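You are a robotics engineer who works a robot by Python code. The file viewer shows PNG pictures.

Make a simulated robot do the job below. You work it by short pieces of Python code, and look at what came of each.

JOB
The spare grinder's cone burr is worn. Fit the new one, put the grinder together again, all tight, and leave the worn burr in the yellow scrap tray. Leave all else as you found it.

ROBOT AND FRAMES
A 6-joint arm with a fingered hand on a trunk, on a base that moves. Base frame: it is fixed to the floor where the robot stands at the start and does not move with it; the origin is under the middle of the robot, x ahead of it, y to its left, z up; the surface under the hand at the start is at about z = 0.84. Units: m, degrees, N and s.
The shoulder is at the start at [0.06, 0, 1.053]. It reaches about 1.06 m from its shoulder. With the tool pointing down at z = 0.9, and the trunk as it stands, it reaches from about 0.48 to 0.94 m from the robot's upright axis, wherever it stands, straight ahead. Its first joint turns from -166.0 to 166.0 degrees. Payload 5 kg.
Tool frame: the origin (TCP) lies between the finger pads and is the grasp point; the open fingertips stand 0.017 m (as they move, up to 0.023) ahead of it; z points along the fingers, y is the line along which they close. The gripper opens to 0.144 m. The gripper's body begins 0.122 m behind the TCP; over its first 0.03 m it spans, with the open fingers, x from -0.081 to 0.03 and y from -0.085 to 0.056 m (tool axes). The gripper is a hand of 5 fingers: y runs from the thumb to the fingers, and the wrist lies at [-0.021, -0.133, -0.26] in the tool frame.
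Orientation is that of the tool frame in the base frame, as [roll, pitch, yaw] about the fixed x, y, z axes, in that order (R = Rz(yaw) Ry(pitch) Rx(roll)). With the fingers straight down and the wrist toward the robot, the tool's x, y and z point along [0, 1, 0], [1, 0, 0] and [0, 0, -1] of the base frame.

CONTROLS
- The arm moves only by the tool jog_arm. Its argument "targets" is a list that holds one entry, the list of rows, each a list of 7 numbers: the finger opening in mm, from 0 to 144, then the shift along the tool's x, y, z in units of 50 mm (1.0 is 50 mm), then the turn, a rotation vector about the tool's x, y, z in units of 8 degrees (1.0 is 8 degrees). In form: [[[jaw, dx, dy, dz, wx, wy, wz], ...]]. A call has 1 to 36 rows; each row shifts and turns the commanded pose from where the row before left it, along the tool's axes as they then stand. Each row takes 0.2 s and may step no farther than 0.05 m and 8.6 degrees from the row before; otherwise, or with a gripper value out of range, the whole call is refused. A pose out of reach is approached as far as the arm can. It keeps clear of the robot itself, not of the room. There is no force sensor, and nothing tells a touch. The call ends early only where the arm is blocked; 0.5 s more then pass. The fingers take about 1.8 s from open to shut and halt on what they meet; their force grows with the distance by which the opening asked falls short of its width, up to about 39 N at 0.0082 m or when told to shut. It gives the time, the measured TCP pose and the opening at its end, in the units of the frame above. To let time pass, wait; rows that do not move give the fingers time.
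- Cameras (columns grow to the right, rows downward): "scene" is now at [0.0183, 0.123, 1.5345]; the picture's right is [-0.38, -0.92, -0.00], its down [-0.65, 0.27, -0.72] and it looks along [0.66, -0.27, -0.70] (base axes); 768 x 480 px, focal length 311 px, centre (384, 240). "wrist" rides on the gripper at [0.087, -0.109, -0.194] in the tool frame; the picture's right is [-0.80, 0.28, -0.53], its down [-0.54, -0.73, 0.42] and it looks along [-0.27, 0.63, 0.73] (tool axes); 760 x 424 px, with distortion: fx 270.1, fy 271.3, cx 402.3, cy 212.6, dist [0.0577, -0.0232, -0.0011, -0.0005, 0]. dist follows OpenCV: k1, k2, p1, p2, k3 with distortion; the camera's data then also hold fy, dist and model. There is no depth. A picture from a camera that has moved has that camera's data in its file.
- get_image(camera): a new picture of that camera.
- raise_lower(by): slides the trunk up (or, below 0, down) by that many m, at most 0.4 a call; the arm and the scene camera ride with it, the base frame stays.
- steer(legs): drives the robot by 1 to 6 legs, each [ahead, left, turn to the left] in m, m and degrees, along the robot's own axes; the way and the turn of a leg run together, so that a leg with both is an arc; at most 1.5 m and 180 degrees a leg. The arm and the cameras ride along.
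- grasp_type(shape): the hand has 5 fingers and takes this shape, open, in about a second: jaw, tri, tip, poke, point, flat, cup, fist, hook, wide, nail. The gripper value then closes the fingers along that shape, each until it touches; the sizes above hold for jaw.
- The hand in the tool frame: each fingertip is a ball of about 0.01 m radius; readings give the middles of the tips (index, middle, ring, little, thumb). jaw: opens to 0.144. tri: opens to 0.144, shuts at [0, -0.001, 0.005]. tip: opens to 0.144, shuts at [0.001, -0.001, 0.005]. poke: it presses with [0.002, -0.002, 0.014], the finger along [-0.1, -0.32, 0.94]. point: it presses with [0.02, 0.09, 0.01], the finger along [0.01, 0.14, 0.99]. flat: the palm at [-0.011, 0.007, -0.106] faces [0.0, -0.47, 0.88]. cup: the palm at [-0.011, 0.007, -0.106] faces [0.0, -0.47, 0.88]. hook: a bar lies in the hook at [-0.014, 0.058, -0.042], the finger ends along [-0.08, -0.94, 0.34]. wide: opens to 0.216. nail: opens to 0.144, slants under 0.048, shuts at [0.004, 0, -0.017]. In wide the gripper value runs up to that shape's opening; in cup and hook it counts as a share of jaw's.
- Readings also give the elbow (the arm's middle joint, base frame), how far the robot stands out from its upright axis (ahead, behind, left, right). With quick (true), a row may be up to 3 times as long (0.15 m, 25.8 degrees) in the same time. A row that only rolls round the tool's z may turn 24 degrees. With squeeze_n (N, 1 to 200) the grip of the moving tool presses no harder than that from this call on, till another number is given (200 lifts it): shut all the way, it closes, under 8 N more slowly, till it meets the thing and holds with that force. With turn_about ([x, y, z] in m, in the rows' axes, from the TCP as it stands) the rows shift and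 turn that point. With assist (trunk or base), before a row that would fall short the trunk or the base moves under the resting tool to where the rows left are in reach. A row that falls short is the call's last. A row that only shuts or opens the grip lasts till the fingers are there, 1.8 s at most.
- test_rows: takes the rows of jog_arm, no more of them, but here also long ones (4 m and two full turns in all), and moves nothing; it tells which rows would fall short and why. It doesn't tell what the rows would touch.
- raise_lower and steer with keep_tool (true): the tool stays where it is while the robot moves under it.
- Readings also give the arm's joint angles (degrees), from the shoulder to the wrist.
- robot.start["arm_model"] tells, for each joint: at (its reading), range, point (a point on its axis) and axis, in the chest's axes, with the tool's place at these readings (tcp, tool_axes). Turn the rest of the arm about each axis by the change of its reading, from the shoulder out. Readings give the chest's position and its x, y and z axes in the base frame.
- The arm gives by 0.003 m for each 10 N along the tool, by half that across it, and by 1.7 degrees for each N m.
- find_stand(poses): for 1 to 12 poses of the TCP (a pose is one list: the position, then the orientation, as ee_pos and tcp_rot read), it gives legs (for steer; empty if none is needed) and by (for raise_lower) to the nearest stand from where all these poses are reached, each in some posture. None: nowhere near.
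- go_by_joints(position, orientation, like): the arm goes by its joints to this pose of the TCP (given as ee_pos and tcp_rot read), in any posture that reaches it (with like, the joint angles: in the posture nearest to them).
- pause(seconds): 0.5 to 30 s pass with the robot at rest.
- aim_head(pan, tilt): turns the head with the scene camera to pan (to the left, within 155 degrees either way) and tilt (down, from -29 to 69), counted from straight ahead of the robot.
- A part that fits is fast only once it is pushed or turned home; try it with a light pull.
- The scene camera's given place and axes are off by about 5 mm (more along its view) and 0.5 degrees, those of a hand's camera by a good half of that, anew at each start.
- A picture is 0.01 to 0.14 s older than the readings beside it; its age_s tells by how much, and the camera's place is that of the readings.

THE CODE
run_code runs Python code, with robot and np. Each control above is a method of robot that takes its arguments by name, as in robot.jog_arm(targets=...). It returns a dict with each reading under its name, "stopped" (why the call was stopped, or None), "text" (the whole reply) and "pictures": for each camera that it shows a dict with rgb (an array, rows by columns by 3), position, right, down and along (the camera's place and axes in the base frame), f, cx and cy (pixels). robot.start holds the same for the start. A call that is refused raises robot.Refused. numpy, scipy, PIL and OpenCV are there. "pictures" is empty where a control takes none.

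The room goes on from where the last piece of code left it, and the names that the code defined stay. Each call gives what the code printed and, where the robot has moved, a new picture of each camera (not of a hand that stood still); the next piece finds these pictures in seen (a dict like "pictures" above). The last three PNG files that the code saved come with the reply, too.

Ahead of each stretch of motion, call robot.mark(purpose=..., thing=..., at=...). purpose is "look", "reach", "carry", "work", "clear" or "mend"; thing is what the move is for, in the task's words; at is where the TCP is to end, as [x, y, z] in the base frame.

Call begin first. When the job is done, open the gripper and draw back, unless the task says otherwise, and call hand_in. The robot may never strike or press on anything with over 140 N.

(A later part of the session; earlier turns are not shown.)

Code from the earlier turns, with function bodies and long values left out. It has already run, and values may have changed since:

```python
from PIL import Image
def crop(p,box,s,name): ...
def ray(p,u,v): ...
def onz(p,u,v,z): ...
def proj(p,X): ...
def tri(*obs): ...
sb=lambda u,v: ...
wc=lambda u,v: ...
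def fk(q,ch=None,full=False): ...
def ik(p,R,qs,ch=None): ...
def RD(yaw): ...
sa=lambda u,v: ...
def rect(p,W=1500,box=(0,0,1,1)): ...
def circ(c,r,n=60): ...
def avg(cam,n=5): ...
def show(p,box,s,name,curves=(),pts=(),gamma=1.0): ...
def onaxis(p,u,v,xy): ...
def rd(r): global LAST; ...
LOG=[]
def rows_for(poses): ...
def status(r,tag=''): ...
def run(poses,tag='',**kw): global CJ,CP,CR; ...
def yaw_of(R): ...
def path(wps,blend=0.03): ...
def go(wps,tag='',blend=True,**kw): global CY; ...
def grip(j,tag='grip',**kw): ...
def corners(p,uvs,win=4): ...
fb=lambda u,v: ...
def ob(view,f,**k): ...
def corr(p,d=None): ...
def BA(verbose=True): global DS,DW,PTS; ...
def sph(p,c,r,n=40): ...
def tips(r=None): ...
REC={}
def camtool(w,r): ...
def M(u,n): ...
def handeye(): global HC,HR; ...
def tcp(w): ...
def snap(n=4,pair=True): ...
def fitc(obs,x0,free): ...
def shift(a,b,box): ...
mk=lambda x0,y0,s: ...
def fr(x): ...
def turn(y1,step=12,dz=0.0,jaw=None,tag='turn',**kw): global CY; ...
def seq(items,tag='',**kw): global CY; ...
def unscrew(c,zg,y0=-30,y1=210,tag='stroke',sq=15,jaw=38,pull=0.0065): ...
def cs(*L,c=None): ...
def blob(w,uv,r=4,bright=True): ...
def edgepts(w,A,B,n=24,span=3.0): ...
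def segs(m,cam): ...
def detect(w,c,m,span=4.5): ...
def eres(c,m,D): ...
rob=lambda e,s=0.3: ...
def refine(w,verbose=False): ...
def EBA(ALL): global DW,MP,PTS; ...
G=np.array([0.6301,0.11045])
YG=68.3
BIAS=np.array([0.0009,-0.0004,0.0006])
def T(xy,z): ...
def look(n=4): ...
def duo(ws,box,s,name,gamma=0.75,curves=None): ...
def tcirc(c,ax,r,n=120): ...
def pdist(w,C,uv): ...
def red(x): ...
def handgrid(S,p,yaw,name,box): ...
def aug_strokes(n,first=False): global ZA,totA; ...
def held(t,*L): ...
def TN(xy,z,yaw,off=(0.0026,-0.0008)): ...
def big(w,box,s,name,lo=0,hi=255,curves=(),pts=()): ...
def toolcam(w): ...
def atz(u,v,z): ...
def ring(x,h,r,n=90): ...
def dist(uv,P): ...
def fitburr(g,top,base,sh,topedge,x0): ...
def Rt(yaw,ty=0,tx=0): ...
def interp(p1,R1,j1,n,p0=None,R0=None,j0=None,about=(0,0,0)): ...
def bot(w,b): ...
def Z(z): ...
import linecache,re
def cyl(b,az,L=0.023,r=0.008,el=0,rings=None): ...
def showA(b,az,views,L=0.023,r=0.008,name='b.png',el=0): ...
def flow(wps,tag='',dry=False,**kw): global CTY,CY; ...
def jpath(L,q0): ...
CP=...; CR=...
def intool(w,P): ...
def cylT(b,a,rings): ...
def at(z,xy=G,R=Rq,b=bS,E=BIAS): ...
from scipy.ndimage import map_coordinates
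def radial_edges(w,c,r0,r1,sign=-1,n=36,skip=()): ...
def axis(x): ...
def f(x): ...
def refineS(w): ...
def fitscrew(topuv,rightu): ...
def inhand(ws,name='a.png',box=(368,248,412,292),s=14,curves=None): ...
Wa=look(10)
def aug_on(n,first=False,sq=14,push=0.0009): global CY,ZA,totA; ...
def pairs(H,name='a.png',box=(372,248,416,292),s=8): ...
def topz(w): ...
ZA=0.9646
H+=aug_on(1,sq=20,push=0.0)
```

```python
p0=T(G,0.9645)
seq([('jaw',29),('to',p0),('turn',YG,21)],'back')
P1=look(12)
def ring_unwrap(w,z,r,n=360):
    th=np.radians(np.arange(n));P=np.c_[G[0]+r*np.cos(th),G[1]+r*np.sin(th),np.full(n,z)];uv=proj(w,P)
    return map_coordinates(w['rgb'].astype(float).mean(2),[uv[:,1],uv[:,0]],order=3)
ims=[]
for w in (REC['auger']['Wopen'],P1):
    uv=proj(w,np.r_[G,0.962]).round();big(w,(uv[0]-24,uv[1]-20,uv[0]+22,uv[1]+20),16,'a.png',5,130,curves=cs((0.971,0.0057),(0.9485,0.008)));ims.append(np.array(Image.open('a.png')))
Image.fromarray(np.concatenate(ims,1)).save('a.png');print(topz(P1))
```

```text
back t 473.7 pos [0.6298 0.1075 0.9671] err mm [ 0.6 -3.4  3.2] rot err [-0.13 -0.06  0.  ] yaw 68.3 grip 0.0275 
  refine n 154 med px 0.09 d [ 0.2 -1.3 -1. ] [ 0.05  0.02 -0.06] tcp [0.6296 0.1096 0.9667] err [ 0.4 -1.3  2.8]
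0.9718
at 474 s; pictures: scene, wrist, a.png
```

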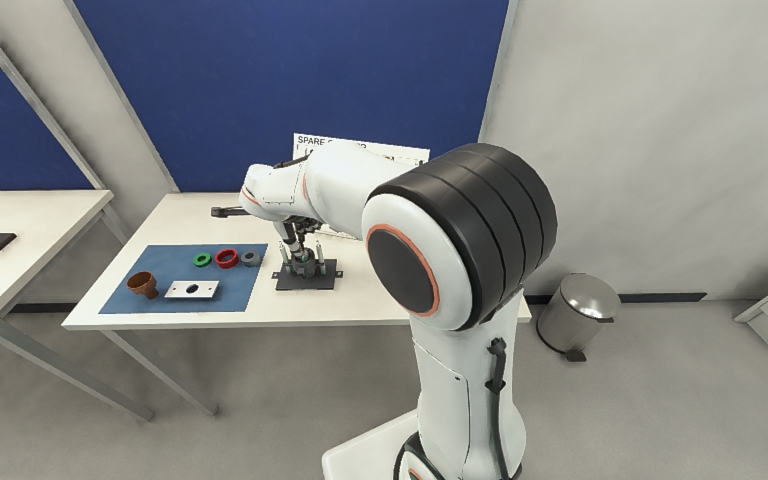

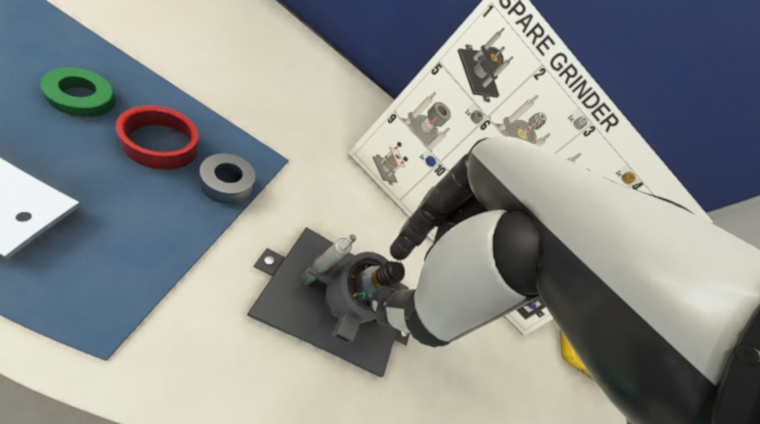

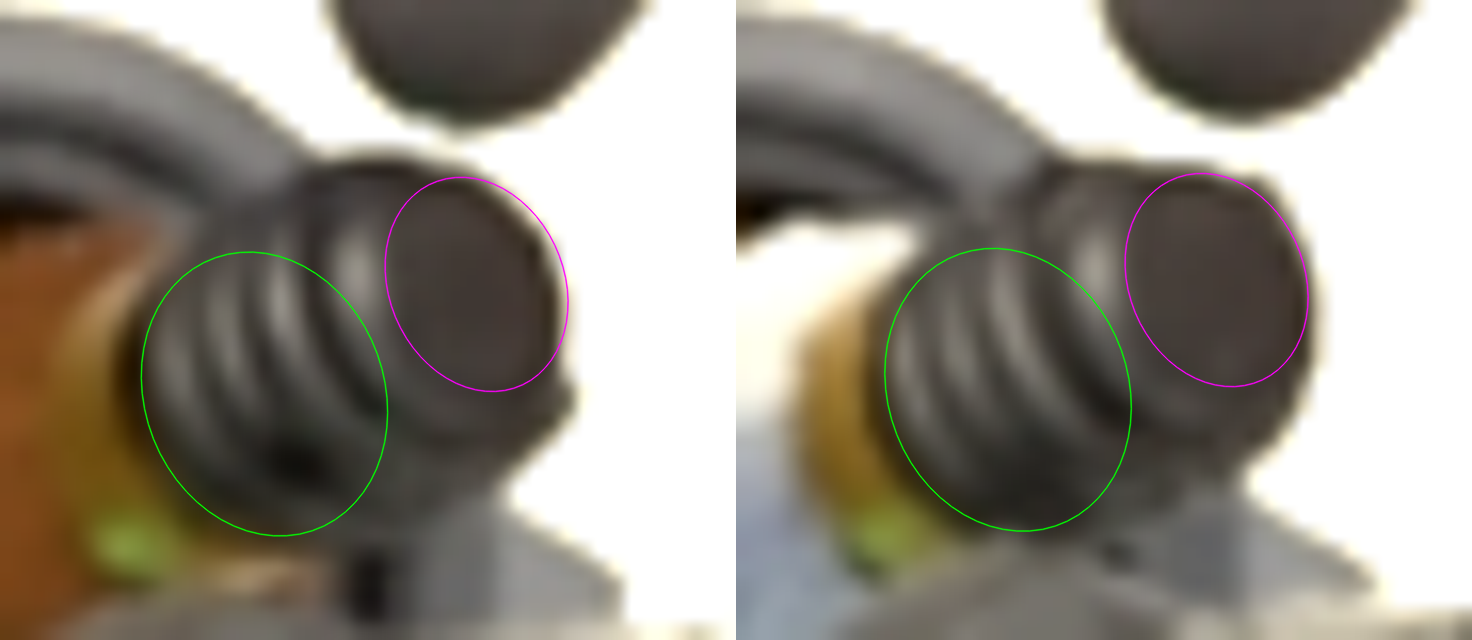

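```python
for l in LOG:
    if l[0] in('stroke','twist','grip') and 200<l[3]['time_s']<232: print(l[0],l[3]['time_s'],l[3]['fingertips'][0],l[3]['fingertips'][4])
p0=T(G,0.9635)
seq([('to',p0),('turn',YG+42,21),('jaw',0)],'grip',squeeze_n=27);A1=look(6);print(LAST['fingertips'])
seq([('turn',YG,8.5)],'twist');A2=look(10);print(LAST['fingertips'])
ims=[]
for w in (P1,A2):
    uv=proj(w,np.r_[G,0.962]).round();big(w,(uv[0]-24,uv[1]-20,uv[0]+22,uv[1]+20),16,'a.png',5,130,curves=cs((0.971,0.0057),(0.9485,0.008)));ims.append(np.array(Image.open('a.png')))
Image.fromarray(np.concatenate(ims,1)).save('a.png');print(topz(A2))
```

```text
grip 205.8 [0.0031, 0.0167, 0.005] [0.0011, -0.0183, 0.0042]
twist 208.1 [0.0041, 0.0161, 0.0051] [0.0007, -0.0183, 0.0037]
twist 209.3 [0.0006, 0.0175, 0.0054] [0.0032, -0.0175, 0.0042]
stroke 216.7 [0.0005, 0.0169, 0.0051] [0.0008, -0.0165, 0.0042]
stroke 223.6 [0.0008, 0.0165, 0.0061] [0.0014, -0.0179, 0.004]
stroke 230.9 [0.002, 0.0156, 0.0059] [0.0014, -0.0179, 0.004]
grip t 476.5 pos [0.6296 0.1085 0.9653] err mm [ 0.4 -2.4  2.4] rot err [ 0.09  0.03 -0.  ] yaw 110.3 grip 0.0118 
  refine n 152 med px 0.1 d [ 1.   0.4 -1.5] [ 0.01 -0.14  0.04] tcp [0.6298 0.1094 0.9658] err [ 0.6 -1.5  2.9]
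[[0.0007, 0.0165, 0.0064], [-0.0127, -0.0046, -0.0752], [-0.0356, -0.0099, -0.0842], [-0.0509, -0.0102, -0.094], [0.0005, -0.0181, 0.0034]]
twist t 478.0 pos [0.6308 0.1079 0.9656] err mm [ 1.6 -3.   2.7] rot err [0.13 0.06 0.3 ] yaw 68.6 grip 0.0105 
  refine n 154 med px 0.08 d [ 0.1 -0.7 -0.8] [0.02 0.01 0.03] tcp [0.6303 0.1089 0.9657] err [ 1.1 -1.9  2.8]
[[0.0033, 0.0148, 0.0062], [-0.0117, -0.0035, -0.0829], [-0.0357, -0.006, -0.0928], [-0.0522, -0.0069, -0.1005], [-0.007, -0.0167, 0.0028]]
0.9718
at 478 s; pictures: scene, wrist, a.png
```

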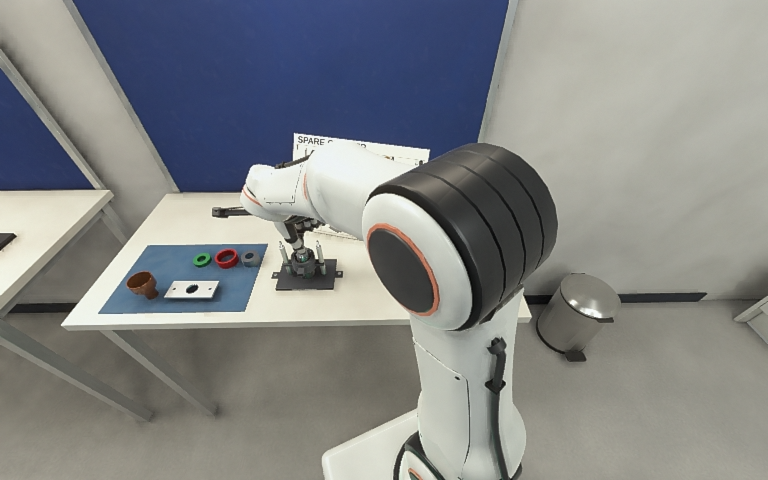

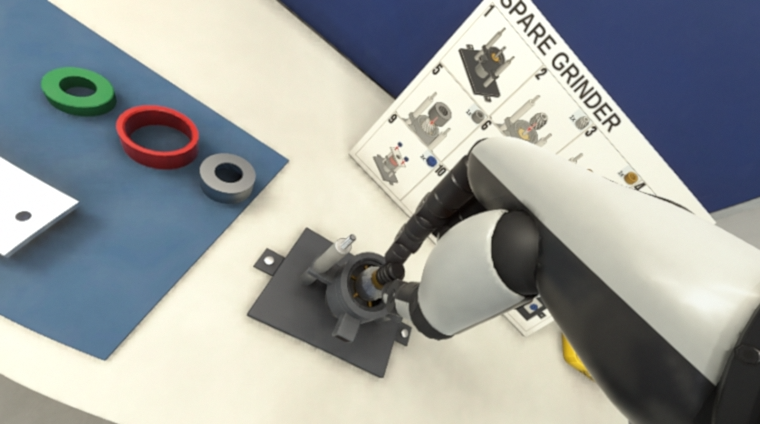

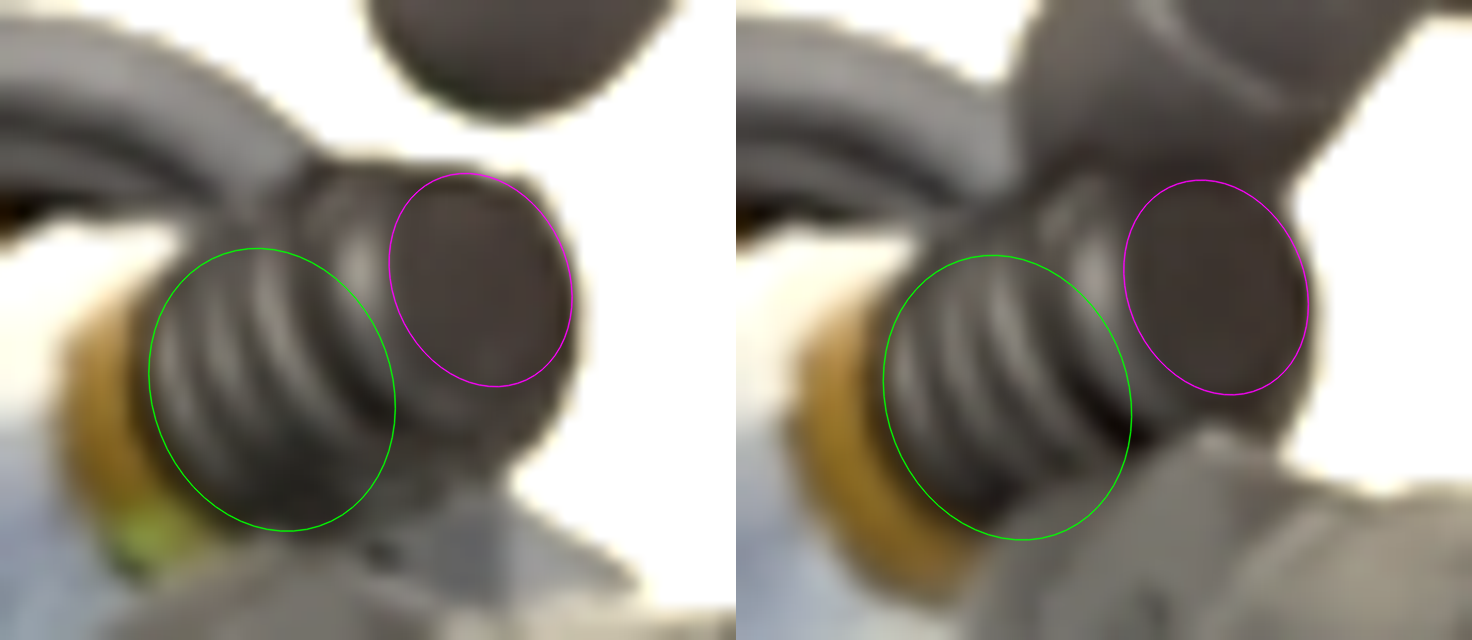

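```python
p=CP.copy()
seq([('to',p+[0,0,0.0035],2)],'pull');A3=look(5);print(topz(A3))
robot.mark(purpose='clear',thing='feed-screw nut of the cone burr',at=[*map(float,G),1.01])
seq([('jaw',32),('to',p+[0,0,0.02]),('to',p+[0,0,0.047])],'up')
P2=look(12)
uv=proj(P2,np.r_[G,0.955]).round();big(P2,(uv[0]-30,uv[1]-26,uv[0]+30,uv[1]+26),14,'a.png',5,170,curves=cs((0.971,0.0057),(0.9485,0.008),(0.941,0.0093)))
print({k:(v if not isinstance(v,dict) else (v.get('tcp'),v.get('cy_'))) for k,v in REC['ring'].items()})
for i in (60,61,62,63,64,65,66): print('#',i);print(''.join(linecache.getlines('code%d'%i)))
```

```text
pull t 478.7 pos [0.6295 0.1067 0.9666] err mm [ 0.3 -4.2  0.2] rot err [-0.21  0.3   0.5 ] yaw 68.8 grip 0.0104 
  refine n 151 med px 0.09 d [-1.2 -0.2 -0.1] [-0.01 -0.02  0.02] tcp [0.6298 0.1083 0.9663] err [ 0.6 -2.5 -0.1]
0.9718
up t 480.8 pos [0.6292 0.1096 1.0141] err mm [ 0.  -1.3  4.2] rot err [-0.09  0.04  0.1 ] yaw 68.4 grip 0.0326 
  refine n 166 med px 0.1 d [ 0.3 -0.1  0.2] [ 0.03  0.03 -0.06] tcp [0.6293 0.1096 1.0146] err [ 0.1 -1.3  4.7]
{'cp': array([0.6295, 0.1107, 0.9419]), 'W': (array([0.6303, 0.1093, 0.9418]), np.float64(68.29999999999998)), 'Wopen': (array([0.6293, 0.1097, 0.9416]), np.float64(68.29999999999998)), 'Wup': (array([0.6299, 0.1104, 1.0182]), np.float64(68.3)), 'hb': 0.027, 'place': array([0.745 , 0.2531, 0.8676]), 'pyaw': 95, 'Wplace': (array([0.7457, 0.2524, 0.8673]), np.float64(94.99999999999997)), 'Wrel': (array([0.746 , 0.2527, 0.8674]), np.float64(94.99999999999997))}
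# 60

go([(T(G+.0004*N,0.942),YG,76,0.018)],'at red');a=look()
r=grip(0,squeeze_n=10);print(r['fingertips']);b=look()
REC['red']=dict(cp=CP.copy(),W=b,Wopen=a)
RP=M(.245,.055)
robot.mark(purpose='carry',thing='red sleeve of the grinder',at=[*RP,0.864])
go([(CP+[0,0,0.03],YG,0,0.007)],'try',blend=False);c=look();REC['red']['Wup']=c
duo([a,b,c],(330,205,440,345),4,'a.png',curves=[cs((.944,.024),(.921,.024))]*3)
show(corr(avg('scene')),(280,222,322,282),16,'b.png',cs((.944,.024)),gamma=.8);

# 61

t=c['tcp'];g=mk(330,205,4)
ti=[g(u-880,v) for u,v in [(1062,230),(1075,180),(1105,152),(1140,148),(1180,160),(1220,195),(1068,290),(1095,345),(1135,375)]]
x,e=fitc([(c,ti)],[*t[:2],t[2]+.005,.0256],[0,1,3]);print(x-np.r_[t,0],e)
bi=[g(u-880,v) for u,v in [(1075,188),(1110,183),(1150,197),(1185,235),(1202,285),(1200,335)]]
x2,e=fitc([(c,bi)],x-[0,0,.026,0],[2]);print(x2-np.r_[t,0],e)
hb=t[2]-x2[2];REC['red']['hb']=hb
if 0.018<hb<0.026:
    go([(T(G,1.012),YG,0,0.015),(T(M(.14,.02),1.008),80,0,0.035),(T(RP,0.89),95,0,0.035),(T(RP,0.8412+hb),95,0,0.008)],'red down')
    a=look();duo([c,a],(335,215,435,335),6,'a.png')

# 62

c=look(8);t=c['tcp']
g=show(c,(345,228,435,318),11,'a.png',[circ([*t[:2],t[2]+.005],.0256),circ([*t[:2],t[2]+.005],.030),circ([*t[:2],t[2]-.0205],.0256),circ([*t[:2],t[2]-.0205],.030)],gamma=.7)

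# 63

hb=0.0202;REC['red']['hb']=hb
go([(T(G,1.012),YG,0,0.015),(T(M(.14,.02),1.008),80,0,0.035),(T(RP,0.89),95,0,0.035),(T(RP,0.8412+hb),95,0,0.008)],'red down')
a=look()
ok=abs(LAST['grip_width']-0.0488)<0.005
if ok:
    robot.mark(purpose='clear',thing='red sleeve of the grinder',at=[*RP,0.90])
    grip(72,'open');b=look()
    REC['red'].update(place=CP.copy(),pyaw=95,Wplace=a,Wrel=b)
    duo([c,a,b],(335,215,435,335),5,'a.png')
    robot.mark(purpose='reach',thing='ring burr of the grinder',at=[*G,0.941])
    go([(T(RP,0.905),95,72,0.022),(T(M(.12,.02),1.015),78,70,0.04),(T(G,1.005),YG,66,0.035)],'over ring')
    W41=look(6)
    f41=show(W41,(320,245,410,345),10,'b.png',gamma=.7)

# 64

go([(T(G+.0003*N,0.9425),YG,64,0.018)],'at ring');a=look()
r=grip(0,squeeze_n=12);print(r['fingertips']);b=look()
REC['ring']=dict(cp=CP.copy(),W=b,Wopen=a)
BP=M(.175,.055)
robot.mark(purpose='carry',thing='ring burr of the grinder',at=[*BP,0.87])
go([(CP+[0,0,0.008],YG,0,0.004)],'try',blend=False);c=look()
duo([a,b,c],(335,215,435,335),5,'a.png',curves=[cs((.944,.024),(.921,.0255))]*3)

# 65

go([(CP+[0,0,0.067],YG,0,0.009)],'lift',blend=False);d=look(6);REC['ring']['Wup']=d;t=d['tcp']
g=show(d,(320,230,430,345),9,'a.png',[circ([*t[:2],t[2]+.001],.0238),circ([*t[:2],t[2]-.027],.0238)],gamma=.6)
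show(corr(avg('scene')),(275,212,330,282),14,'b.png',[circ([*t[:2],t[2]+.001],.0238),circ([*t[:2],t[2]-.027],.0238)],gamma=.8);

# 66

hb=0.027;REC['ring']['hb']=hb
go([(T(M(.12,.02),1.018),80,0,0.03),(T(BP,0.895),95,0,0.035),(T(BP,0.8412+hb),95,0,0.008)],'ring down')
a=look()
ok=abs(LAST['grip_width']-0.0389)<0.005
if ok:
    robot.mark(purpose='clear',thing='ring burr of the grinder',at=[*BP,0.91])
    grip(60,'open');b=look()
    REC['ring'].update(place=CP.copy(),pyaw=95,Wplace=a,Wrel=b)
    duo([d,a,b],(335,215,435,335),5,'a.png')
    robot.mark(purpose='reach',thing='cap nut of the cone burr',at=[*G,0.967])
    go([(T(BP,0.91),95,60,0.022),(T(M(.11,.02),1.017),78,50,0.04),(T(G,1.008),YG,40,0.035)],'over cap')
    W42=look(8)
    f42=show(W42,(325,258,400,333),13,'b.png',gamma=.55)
at 481 s; pictures: scene, wrist, a.png
```

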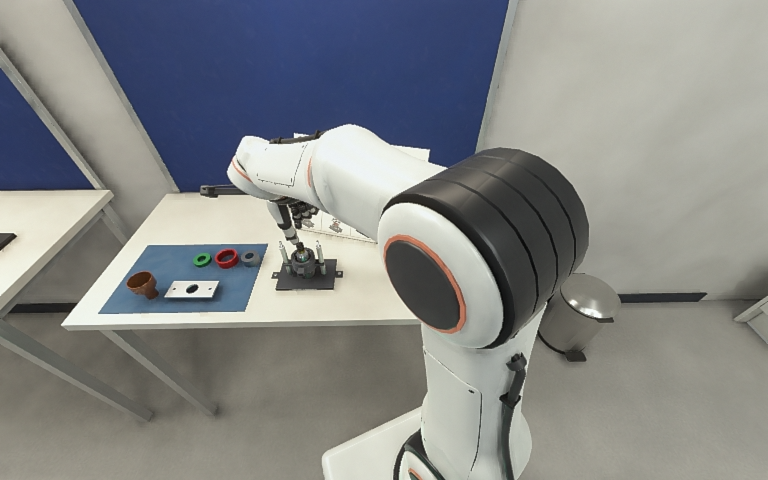

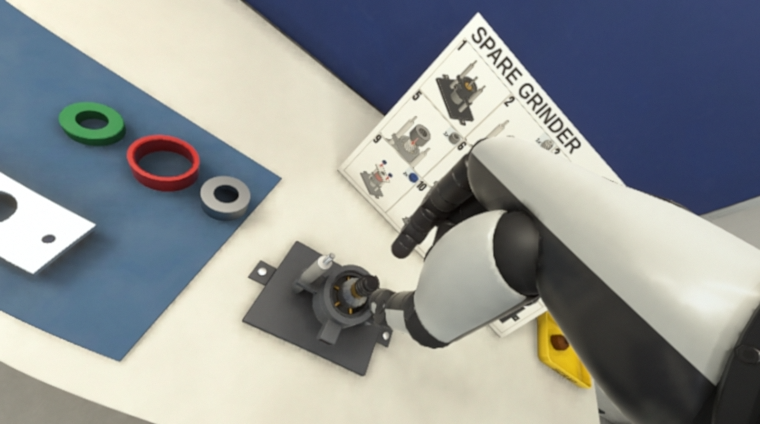

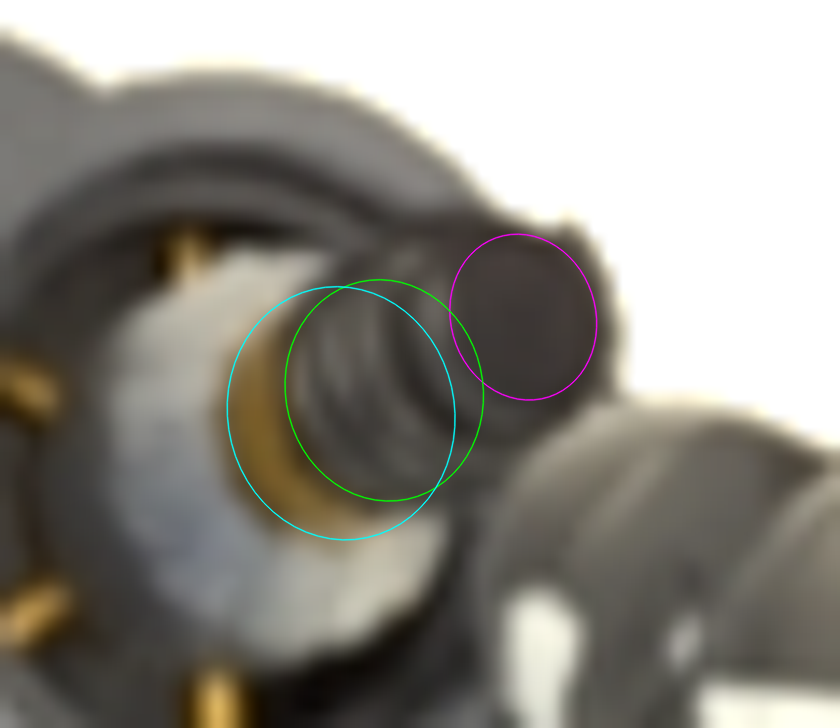

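```python
CP=CP+[-0.0005,-0.0008,0.0028]
BPt=np.array([0.746,0.2527])
robot.mark(purpose='reach',thing='ring burr of the grinder',at=[*map(float,BPt),0.8675])
r=robot.grasp_type(shape='tri');rd(r);CJ=144.
go([(T(M(.12,.025),1.015),85,80,0.035),(T(BPt,0.91),95,64,0.035),(T(BPt,0.893),95,62,0.012)],'over ring')
Wa=look(8)
g=show(Wa,(320,215,430,335),8,'a.png',curves=cs((0.8685,0.0238),(0.8685,0.012),c=BPt),gamma=.7)
```

```text
over ring t 484.2 pos [0.7448 0.2496 0.8918] err mm [-0.3 -3.5 -0.6] rot err [-0.12  0.19 -0.3 ] yaw 94.7 grip 0.0626 
  refine n 58 med px 0.11 d [ 0.1 -0.4  0.2] [ 0.05 -0.06 -0.11] tcp [0.745  0.251  0.8922] err [-0.1 -2.1 -0.2]
at 484 s; pictures: scene, wrist, a.png
```

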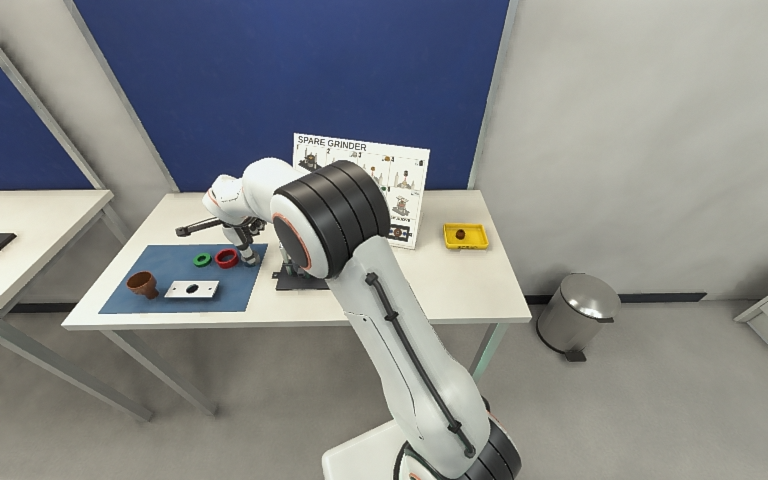

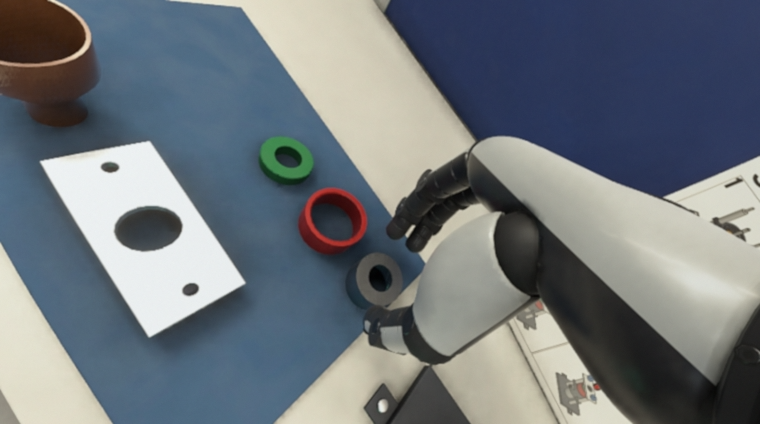

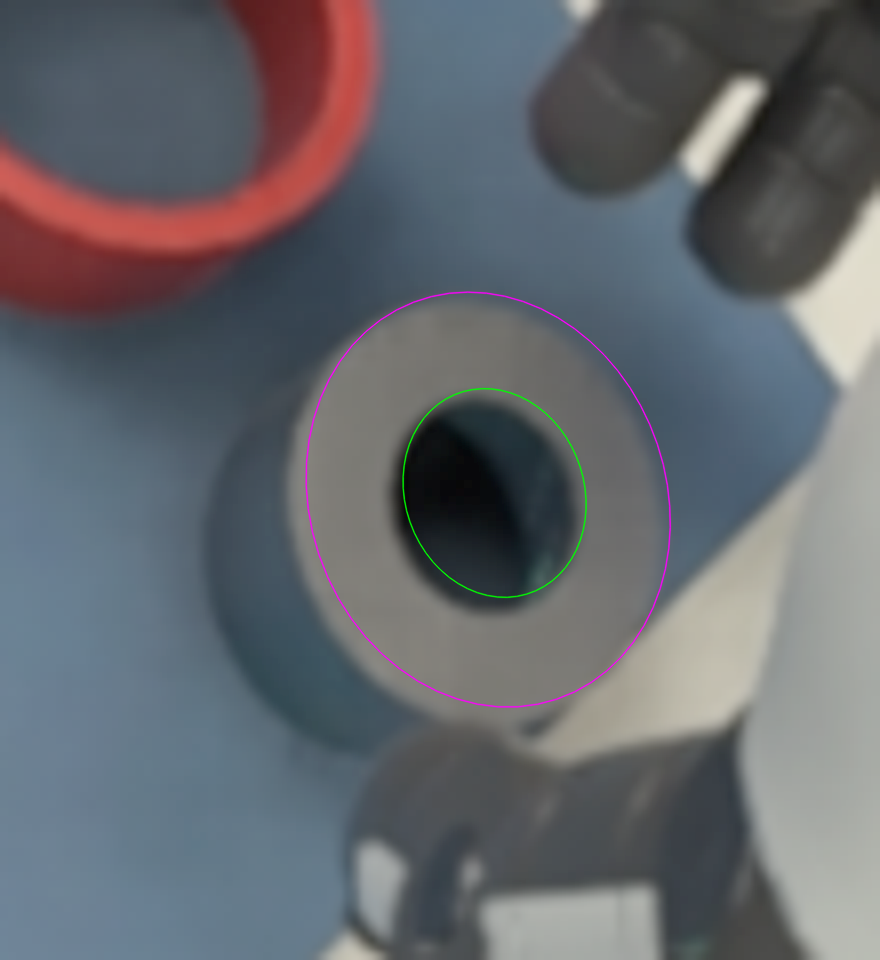

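```python
x,e=fitc([(Wa,[g(*q) for q in [(390,490),(410,425),(470,402),(540,435),(577,510),(555,590),(495,613),(425,575)]])],[*BPt,0.8685,0.012],[0,1,3]);print(x,e)
E=Wa['tcp']-Wa['cp'];E=0.5*(E+BIAS+[0,0,-0.0004]);print(E)
p=np.r_[x[:2]+0.001*RD(95)[:2,0],0.8672]-E
go([(p,95,60,0.01)],'at ring');Wo=look(4)
grip(0,'grip',squeeze_n=12);Wg=look(6);print(LAST['fingertips'])
duo([REC['ring']['W'],REC['ring']['Wplace'],Wg],(335,215,435,335),5,'a.png')
```

```text
[0.7438 0.2531 0.8685 0.0121] [ 0.06  0.62 -0.12 -0.51  0.08  0.51 -0.03 -0.6 ]
[ 0.0004 -0.0013 -0.    ]
at ring t 485.3 pos [0.7432 0.2526 0.8677] err mm [-0.1 -2.8  0.5] rot err [-0.12  0.19 -0.3 ] yaw 94.7 grip 0.0611 
  refine n 46 med px 0.09 d [-0.3  0.3 -0.9] [-0.01 -0.12 -0.11] tcp [0.7436 0.2542 0.867 ] err [ 0.4 -1.2 -0.2]
grip t 486.6 pos [0.7437 0.2526 0.8682] err mm [ 0.4 -2.8  1. ] rot err [-0.12  0.19 -0.3 ] yaw 94.7 grip 0.0416 
  refine n 47 med px 0.07 d [-0.3  0.3 -0.9] [-0.02 -0.12 -0.11] tcp [0.7441 0.2542 0.8674] err [ 0.9 -1.2  0.2]
[[0.0133, 0.0275, 0.0064], [-0.0125, 0.0301, 0.0056], [-0.0352, -0.0105, -0.0793], [-0.0515, -0.0126, -0.0874], [-0.0005, -0.0358, 0.0041]]
at 487 s; pictures: scene, wrist, a.png
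```

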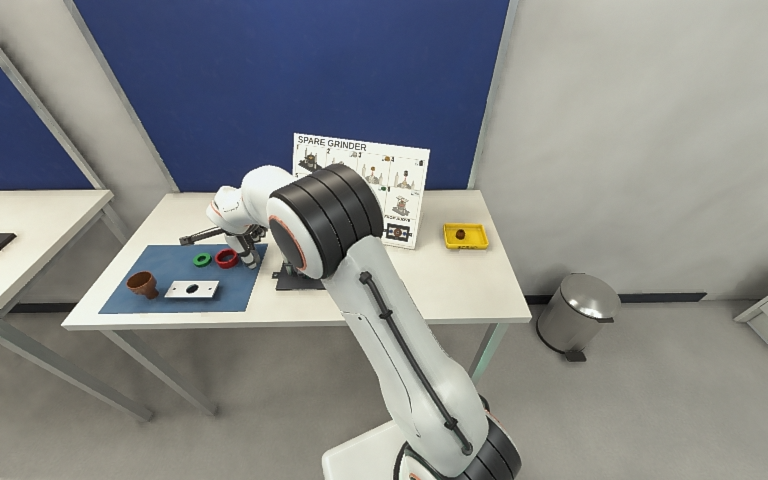

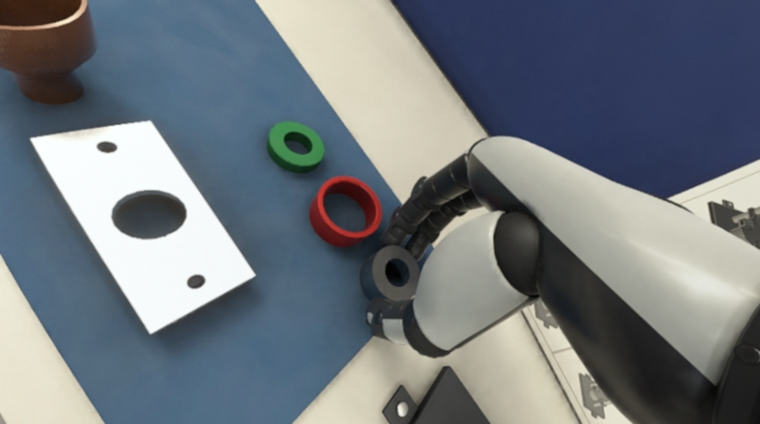

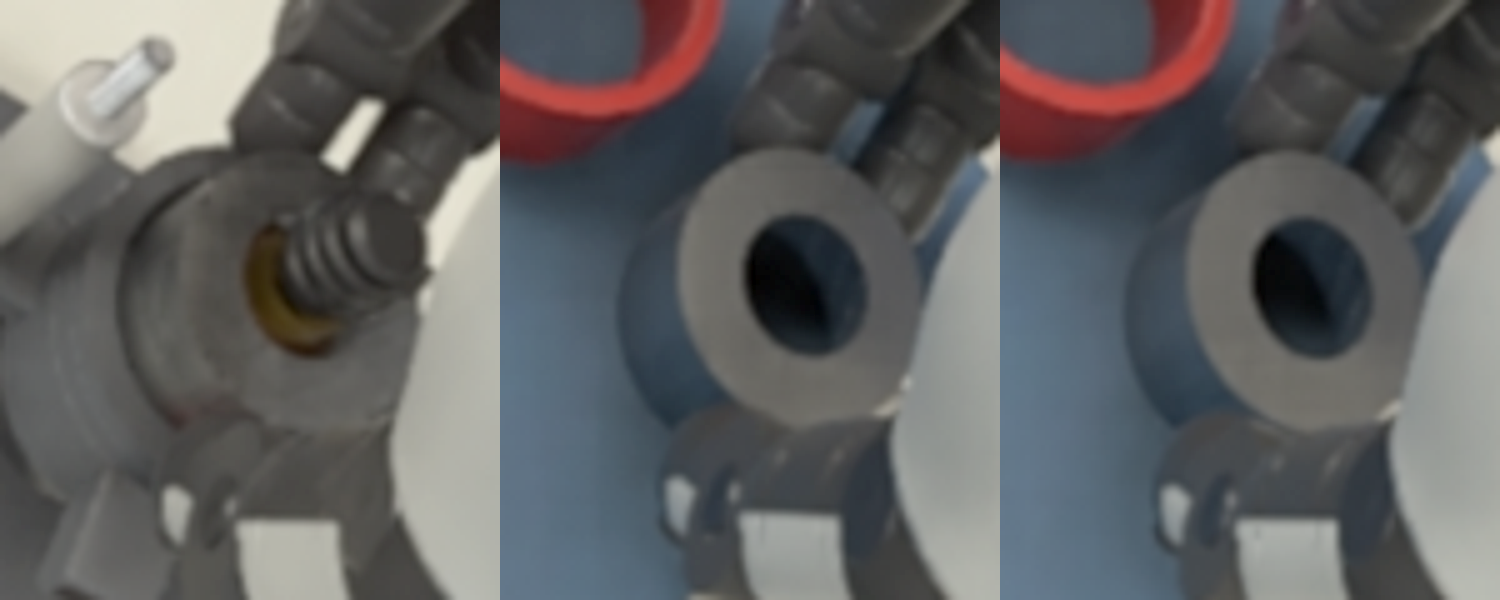

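```python
robot.mark(purpose='carry',thing='ring burr of the grinder',at=[*map(float,G),0.942])
go([(CP+[0,0,0.02],95,0,0.01),(T(M(.13,.035),1.018),84,0,0.035),(T(G,1.018),YG,0,0.03),(T(G,1.002),YG,0,0.01)],'over G')
Wa=look(8);t=Wa['tcp'];print(LAST['fingertips'])
g=show(Wa,(345,230,430,330),10,'a.png',curves=held(t,(0.0011,0.0238),(0.0011,0.012),(-0.0262,0.0238)),gamma=.7)
```

```text
over G t 489.9 pos [0.6309 0.1102 1.0028] err mm [ 1.7 -0.6  1.4] rot err [-0.13  0.48 -0.  ] yaw 68.3 grip 0.038 
  refine n 163 med px 0.08 d [-0.  -0.6 -0. ] [ 0.02 -0.01 -0.04] tcp [0.6312 0.1107 1.0023] err [ 2.  -0.2  0.9]
[[0.0126, 0.0273, 0.0057], [-0.0122, 0.0283, 0.0056], [-0.0362, -0.0062, -0.0928], [-0.052, -0.0081, -0.1003], [0.0003, -0.033, 0.0041]]
at 490 s; pictures: scene, wrist, a.png
```

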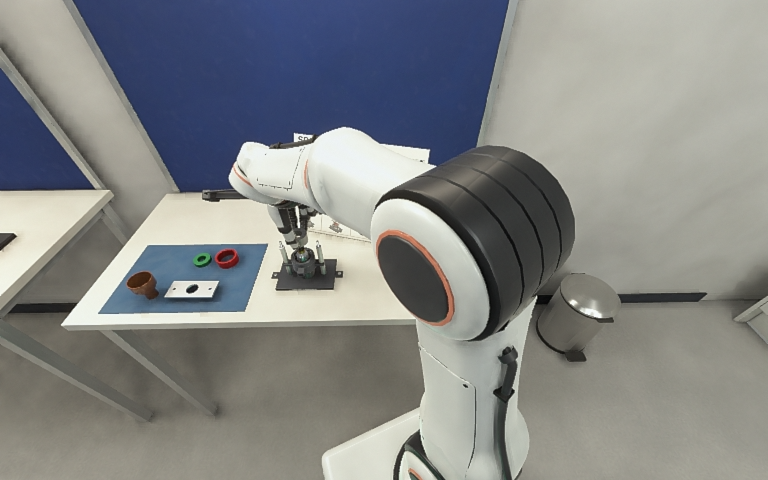

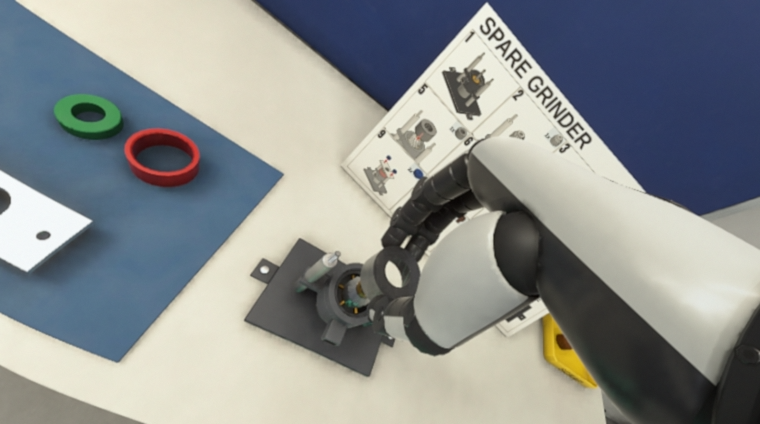

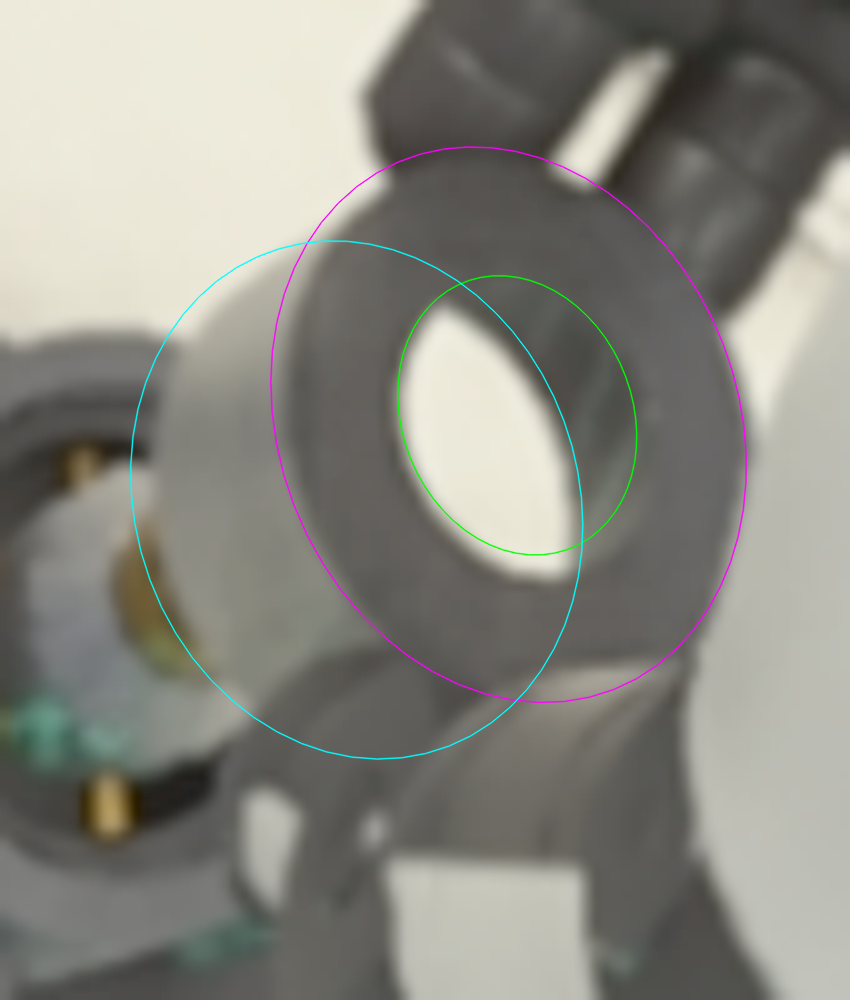

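```python
x1,e=fitc([(Wa,[g(*q) for q in [(400,400),(412,335),(440,303),(415,480),(455,540),(510,573),(560,577),(648,440),(635,370),(520,295)]])],[*G,t[2]+.0011,0.0121],[0,1]);print(x1-np.r_[G,0,0],e)
x2,e=fitc([(Wa,[g(*q) for q in [(152,480),(160,400),(190,335),(245,280),(165,580),(200,655),(245,708)]])],[*G,t[2]-.0262,0.0235],[0,1]);print(x2-np.r_[G,0,0],e)
x3,e=fitc([(Wa,[g(*q) for q in [(287,400),(300,290),(345,215),(385,185),(575,190),(728,340),(752,440),(310,540),(360,625)]])],[*G,t[2]+.0011,0.0235],[0,1,3]);print(x3-np.r_[G,0,0],e)
duo([REC['ring']['Wup'],Wa],(345,230,430,330),8,'a.png')
```

```text
[-0.0002 -0.0004  1.0034  0.0121] [ 0.21  0.81  0.75  0.18  0.34  0.41  0.51  0.57  1.27 -0.38]
[ 0.0004 -0.0012  0.9761  0.0235] [-0.42 -0.01  0.13  0.24 -0.09  0.14  0.26]
[-0.0003 -0.0008  1.0034  0.0239] [-0.65  0.09  0.4   0.33 -0.61  0.39 -0.15 -0.01  0.21]
at 490 s; pictures: a.png
```

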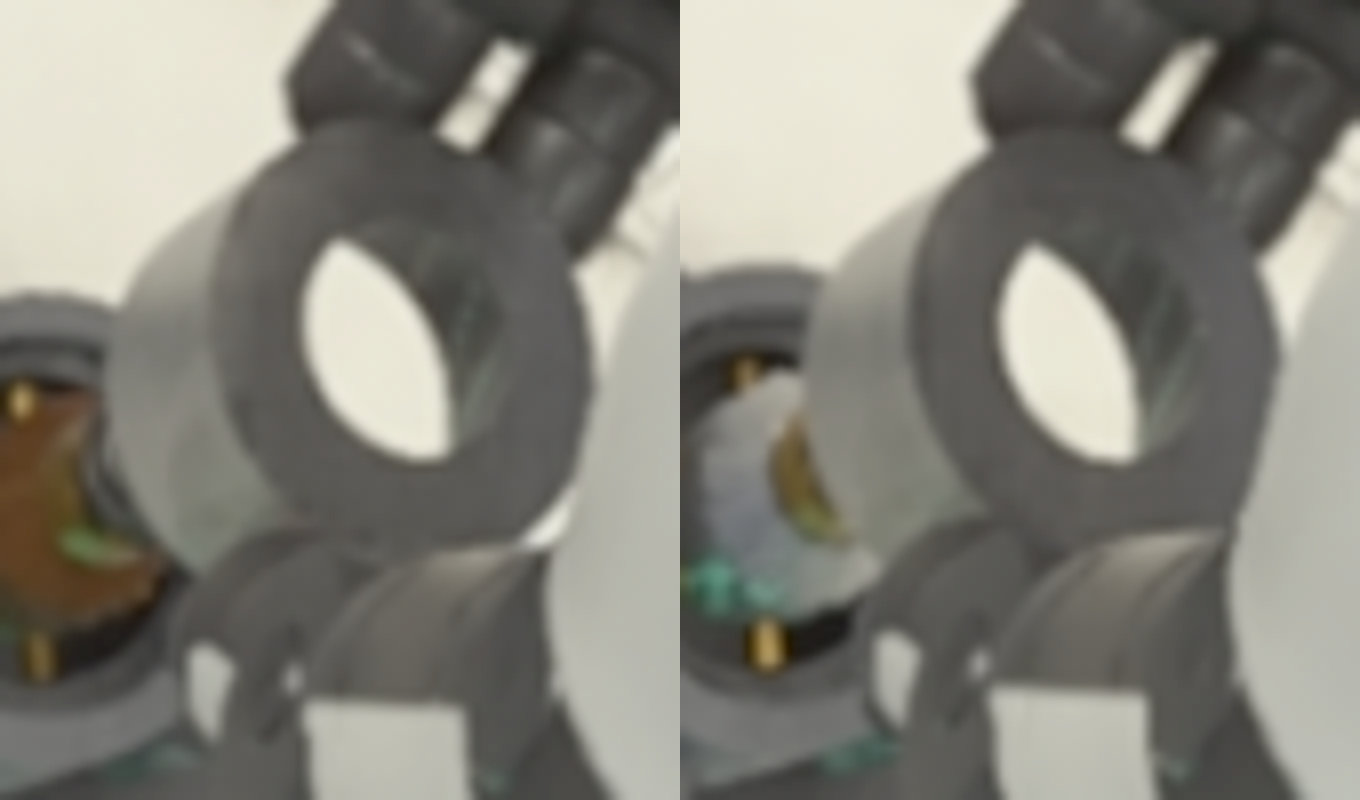

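```python
offR=np.array([0.0,-0.0008])+G-t[:2]
p=CP+[0.0005,0.001,0]
go([(np.r_[p[:2],0.9505],YG,0,0.009)],'down')
Wb=look(6);print('ring-G',Wb['tcp'][:2]+offR-G)
duo([Wa,Wb],(335,225,435,335),7,'a.png')
```

```text
down t 491.6 pos [0.6294 0.1104 0.951 ] err mm [-0.3 -1.4  0.5] rot err [ 0.09 -0.04  0.1 ] yaw 68.4 grip 0.038 
  refine n 154 med px 0.1 d [-0.4 -0.6  0.9] [-0.05  0.03 -0.07] tcp [0.63   0.1123 0.9516] err [0.3 0.4 1.1]
ring-G [-0.0012  0.0008]
at 492 s; pictures: scene, wrist, a.png
```

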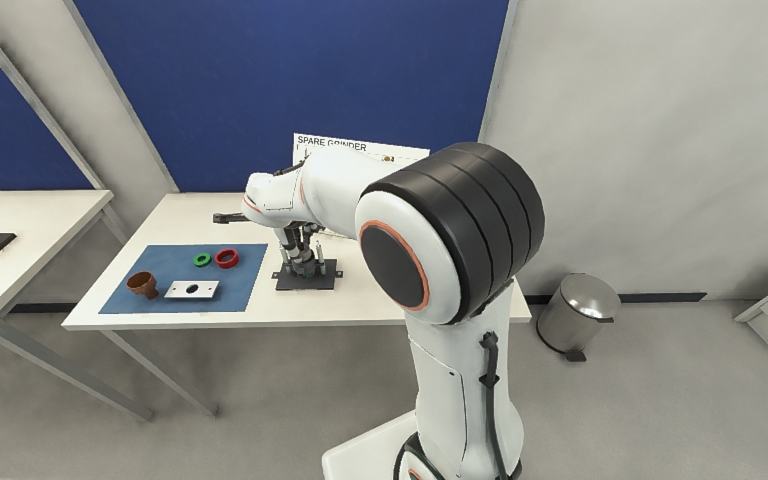

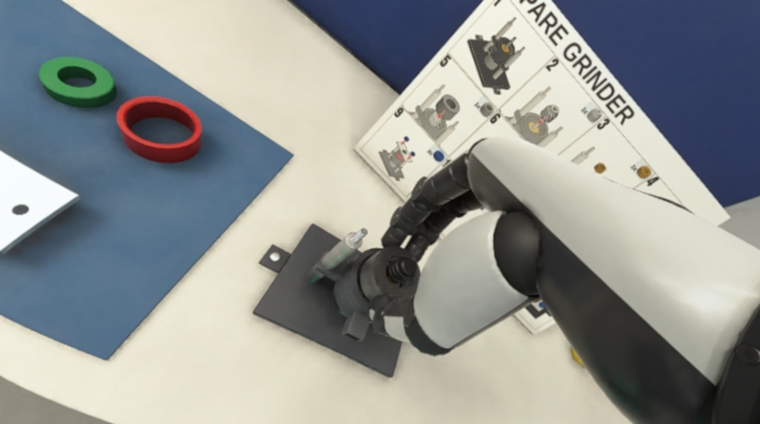

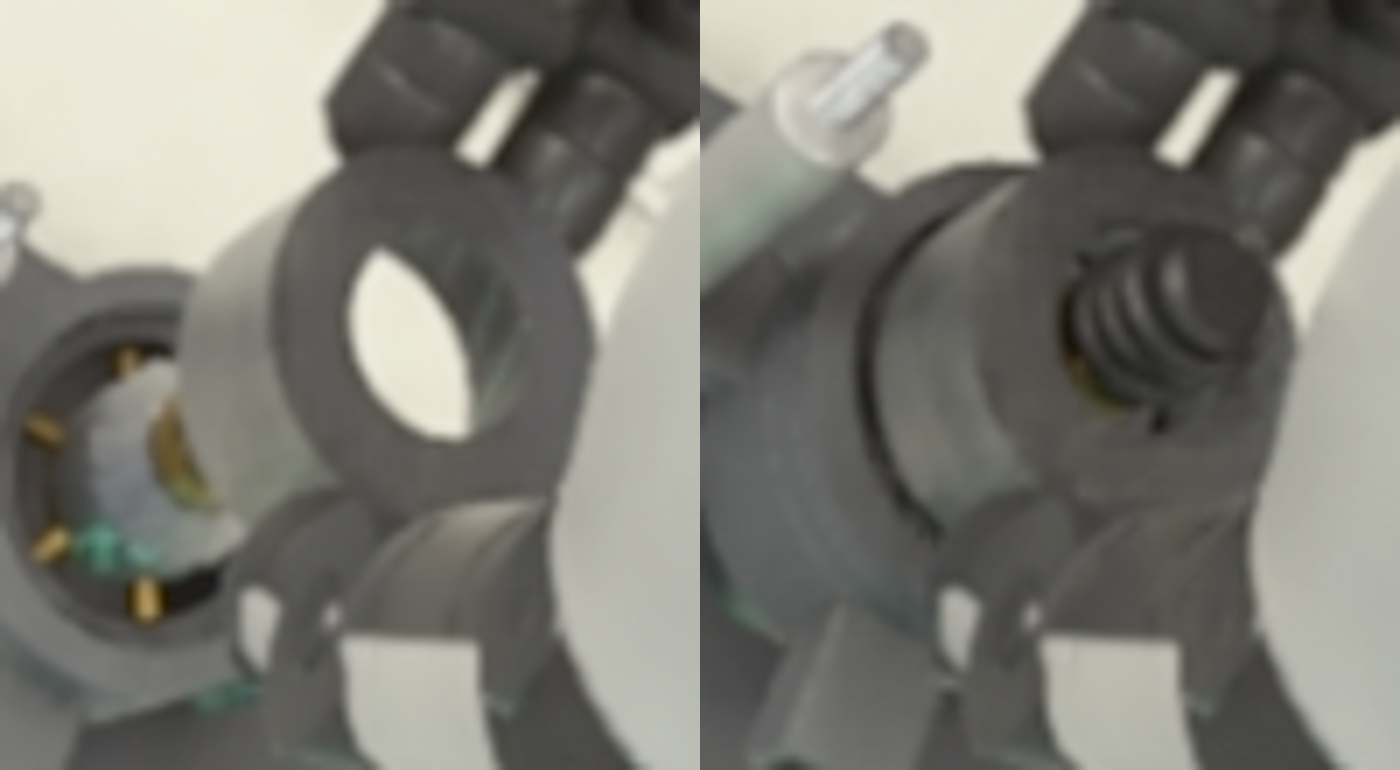

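```python
p=CP+[0.0009,-0.0007,0]
robot.mark(purpose='work',thing='ring burr of the grinder',at=[*map(float,G),0.942])
run([(Z(z),CR,0) for z in (0.9485,0.9455,0.9425,0.9405,0.9385)],'seat')
Wc=look(8);print('ring-G',Wc['tcp'][:2]+offR-G,LAST['fingertips'])
duo([REC['ring']['W'],Wc],(335,225,435,335),7,'a.png',curves=[cs((0.944,0.0238))]*2)
```

```text
seat t 492.8 pos [0.6314 0.109  0.9425] err mm [ 0.8 -2.1  4. ] rot err [ 0.09 -0.04  0.1 ] yaw 68.4 grip 0.0386 
  refine n 158 med px 0.11 d [-0.5 -0.3  0.3] [-0.05 -0.04 -0.08] tcp [0.6311 0.1108 0.9423] err [ 0.5 -0.4  3.8]
ring-G [-0.     -0.0007] [[0.0126, 0.0273, 0.0057], [-0.0122, 0.0283, 0.0056], [-0.0362, -0.0062, -0.0928], [-0.052, -0.0081, -0.1003], [0.0003, -0.033, 0.0041]]
at 493 s; pictures: scene, wrist, a.png
```

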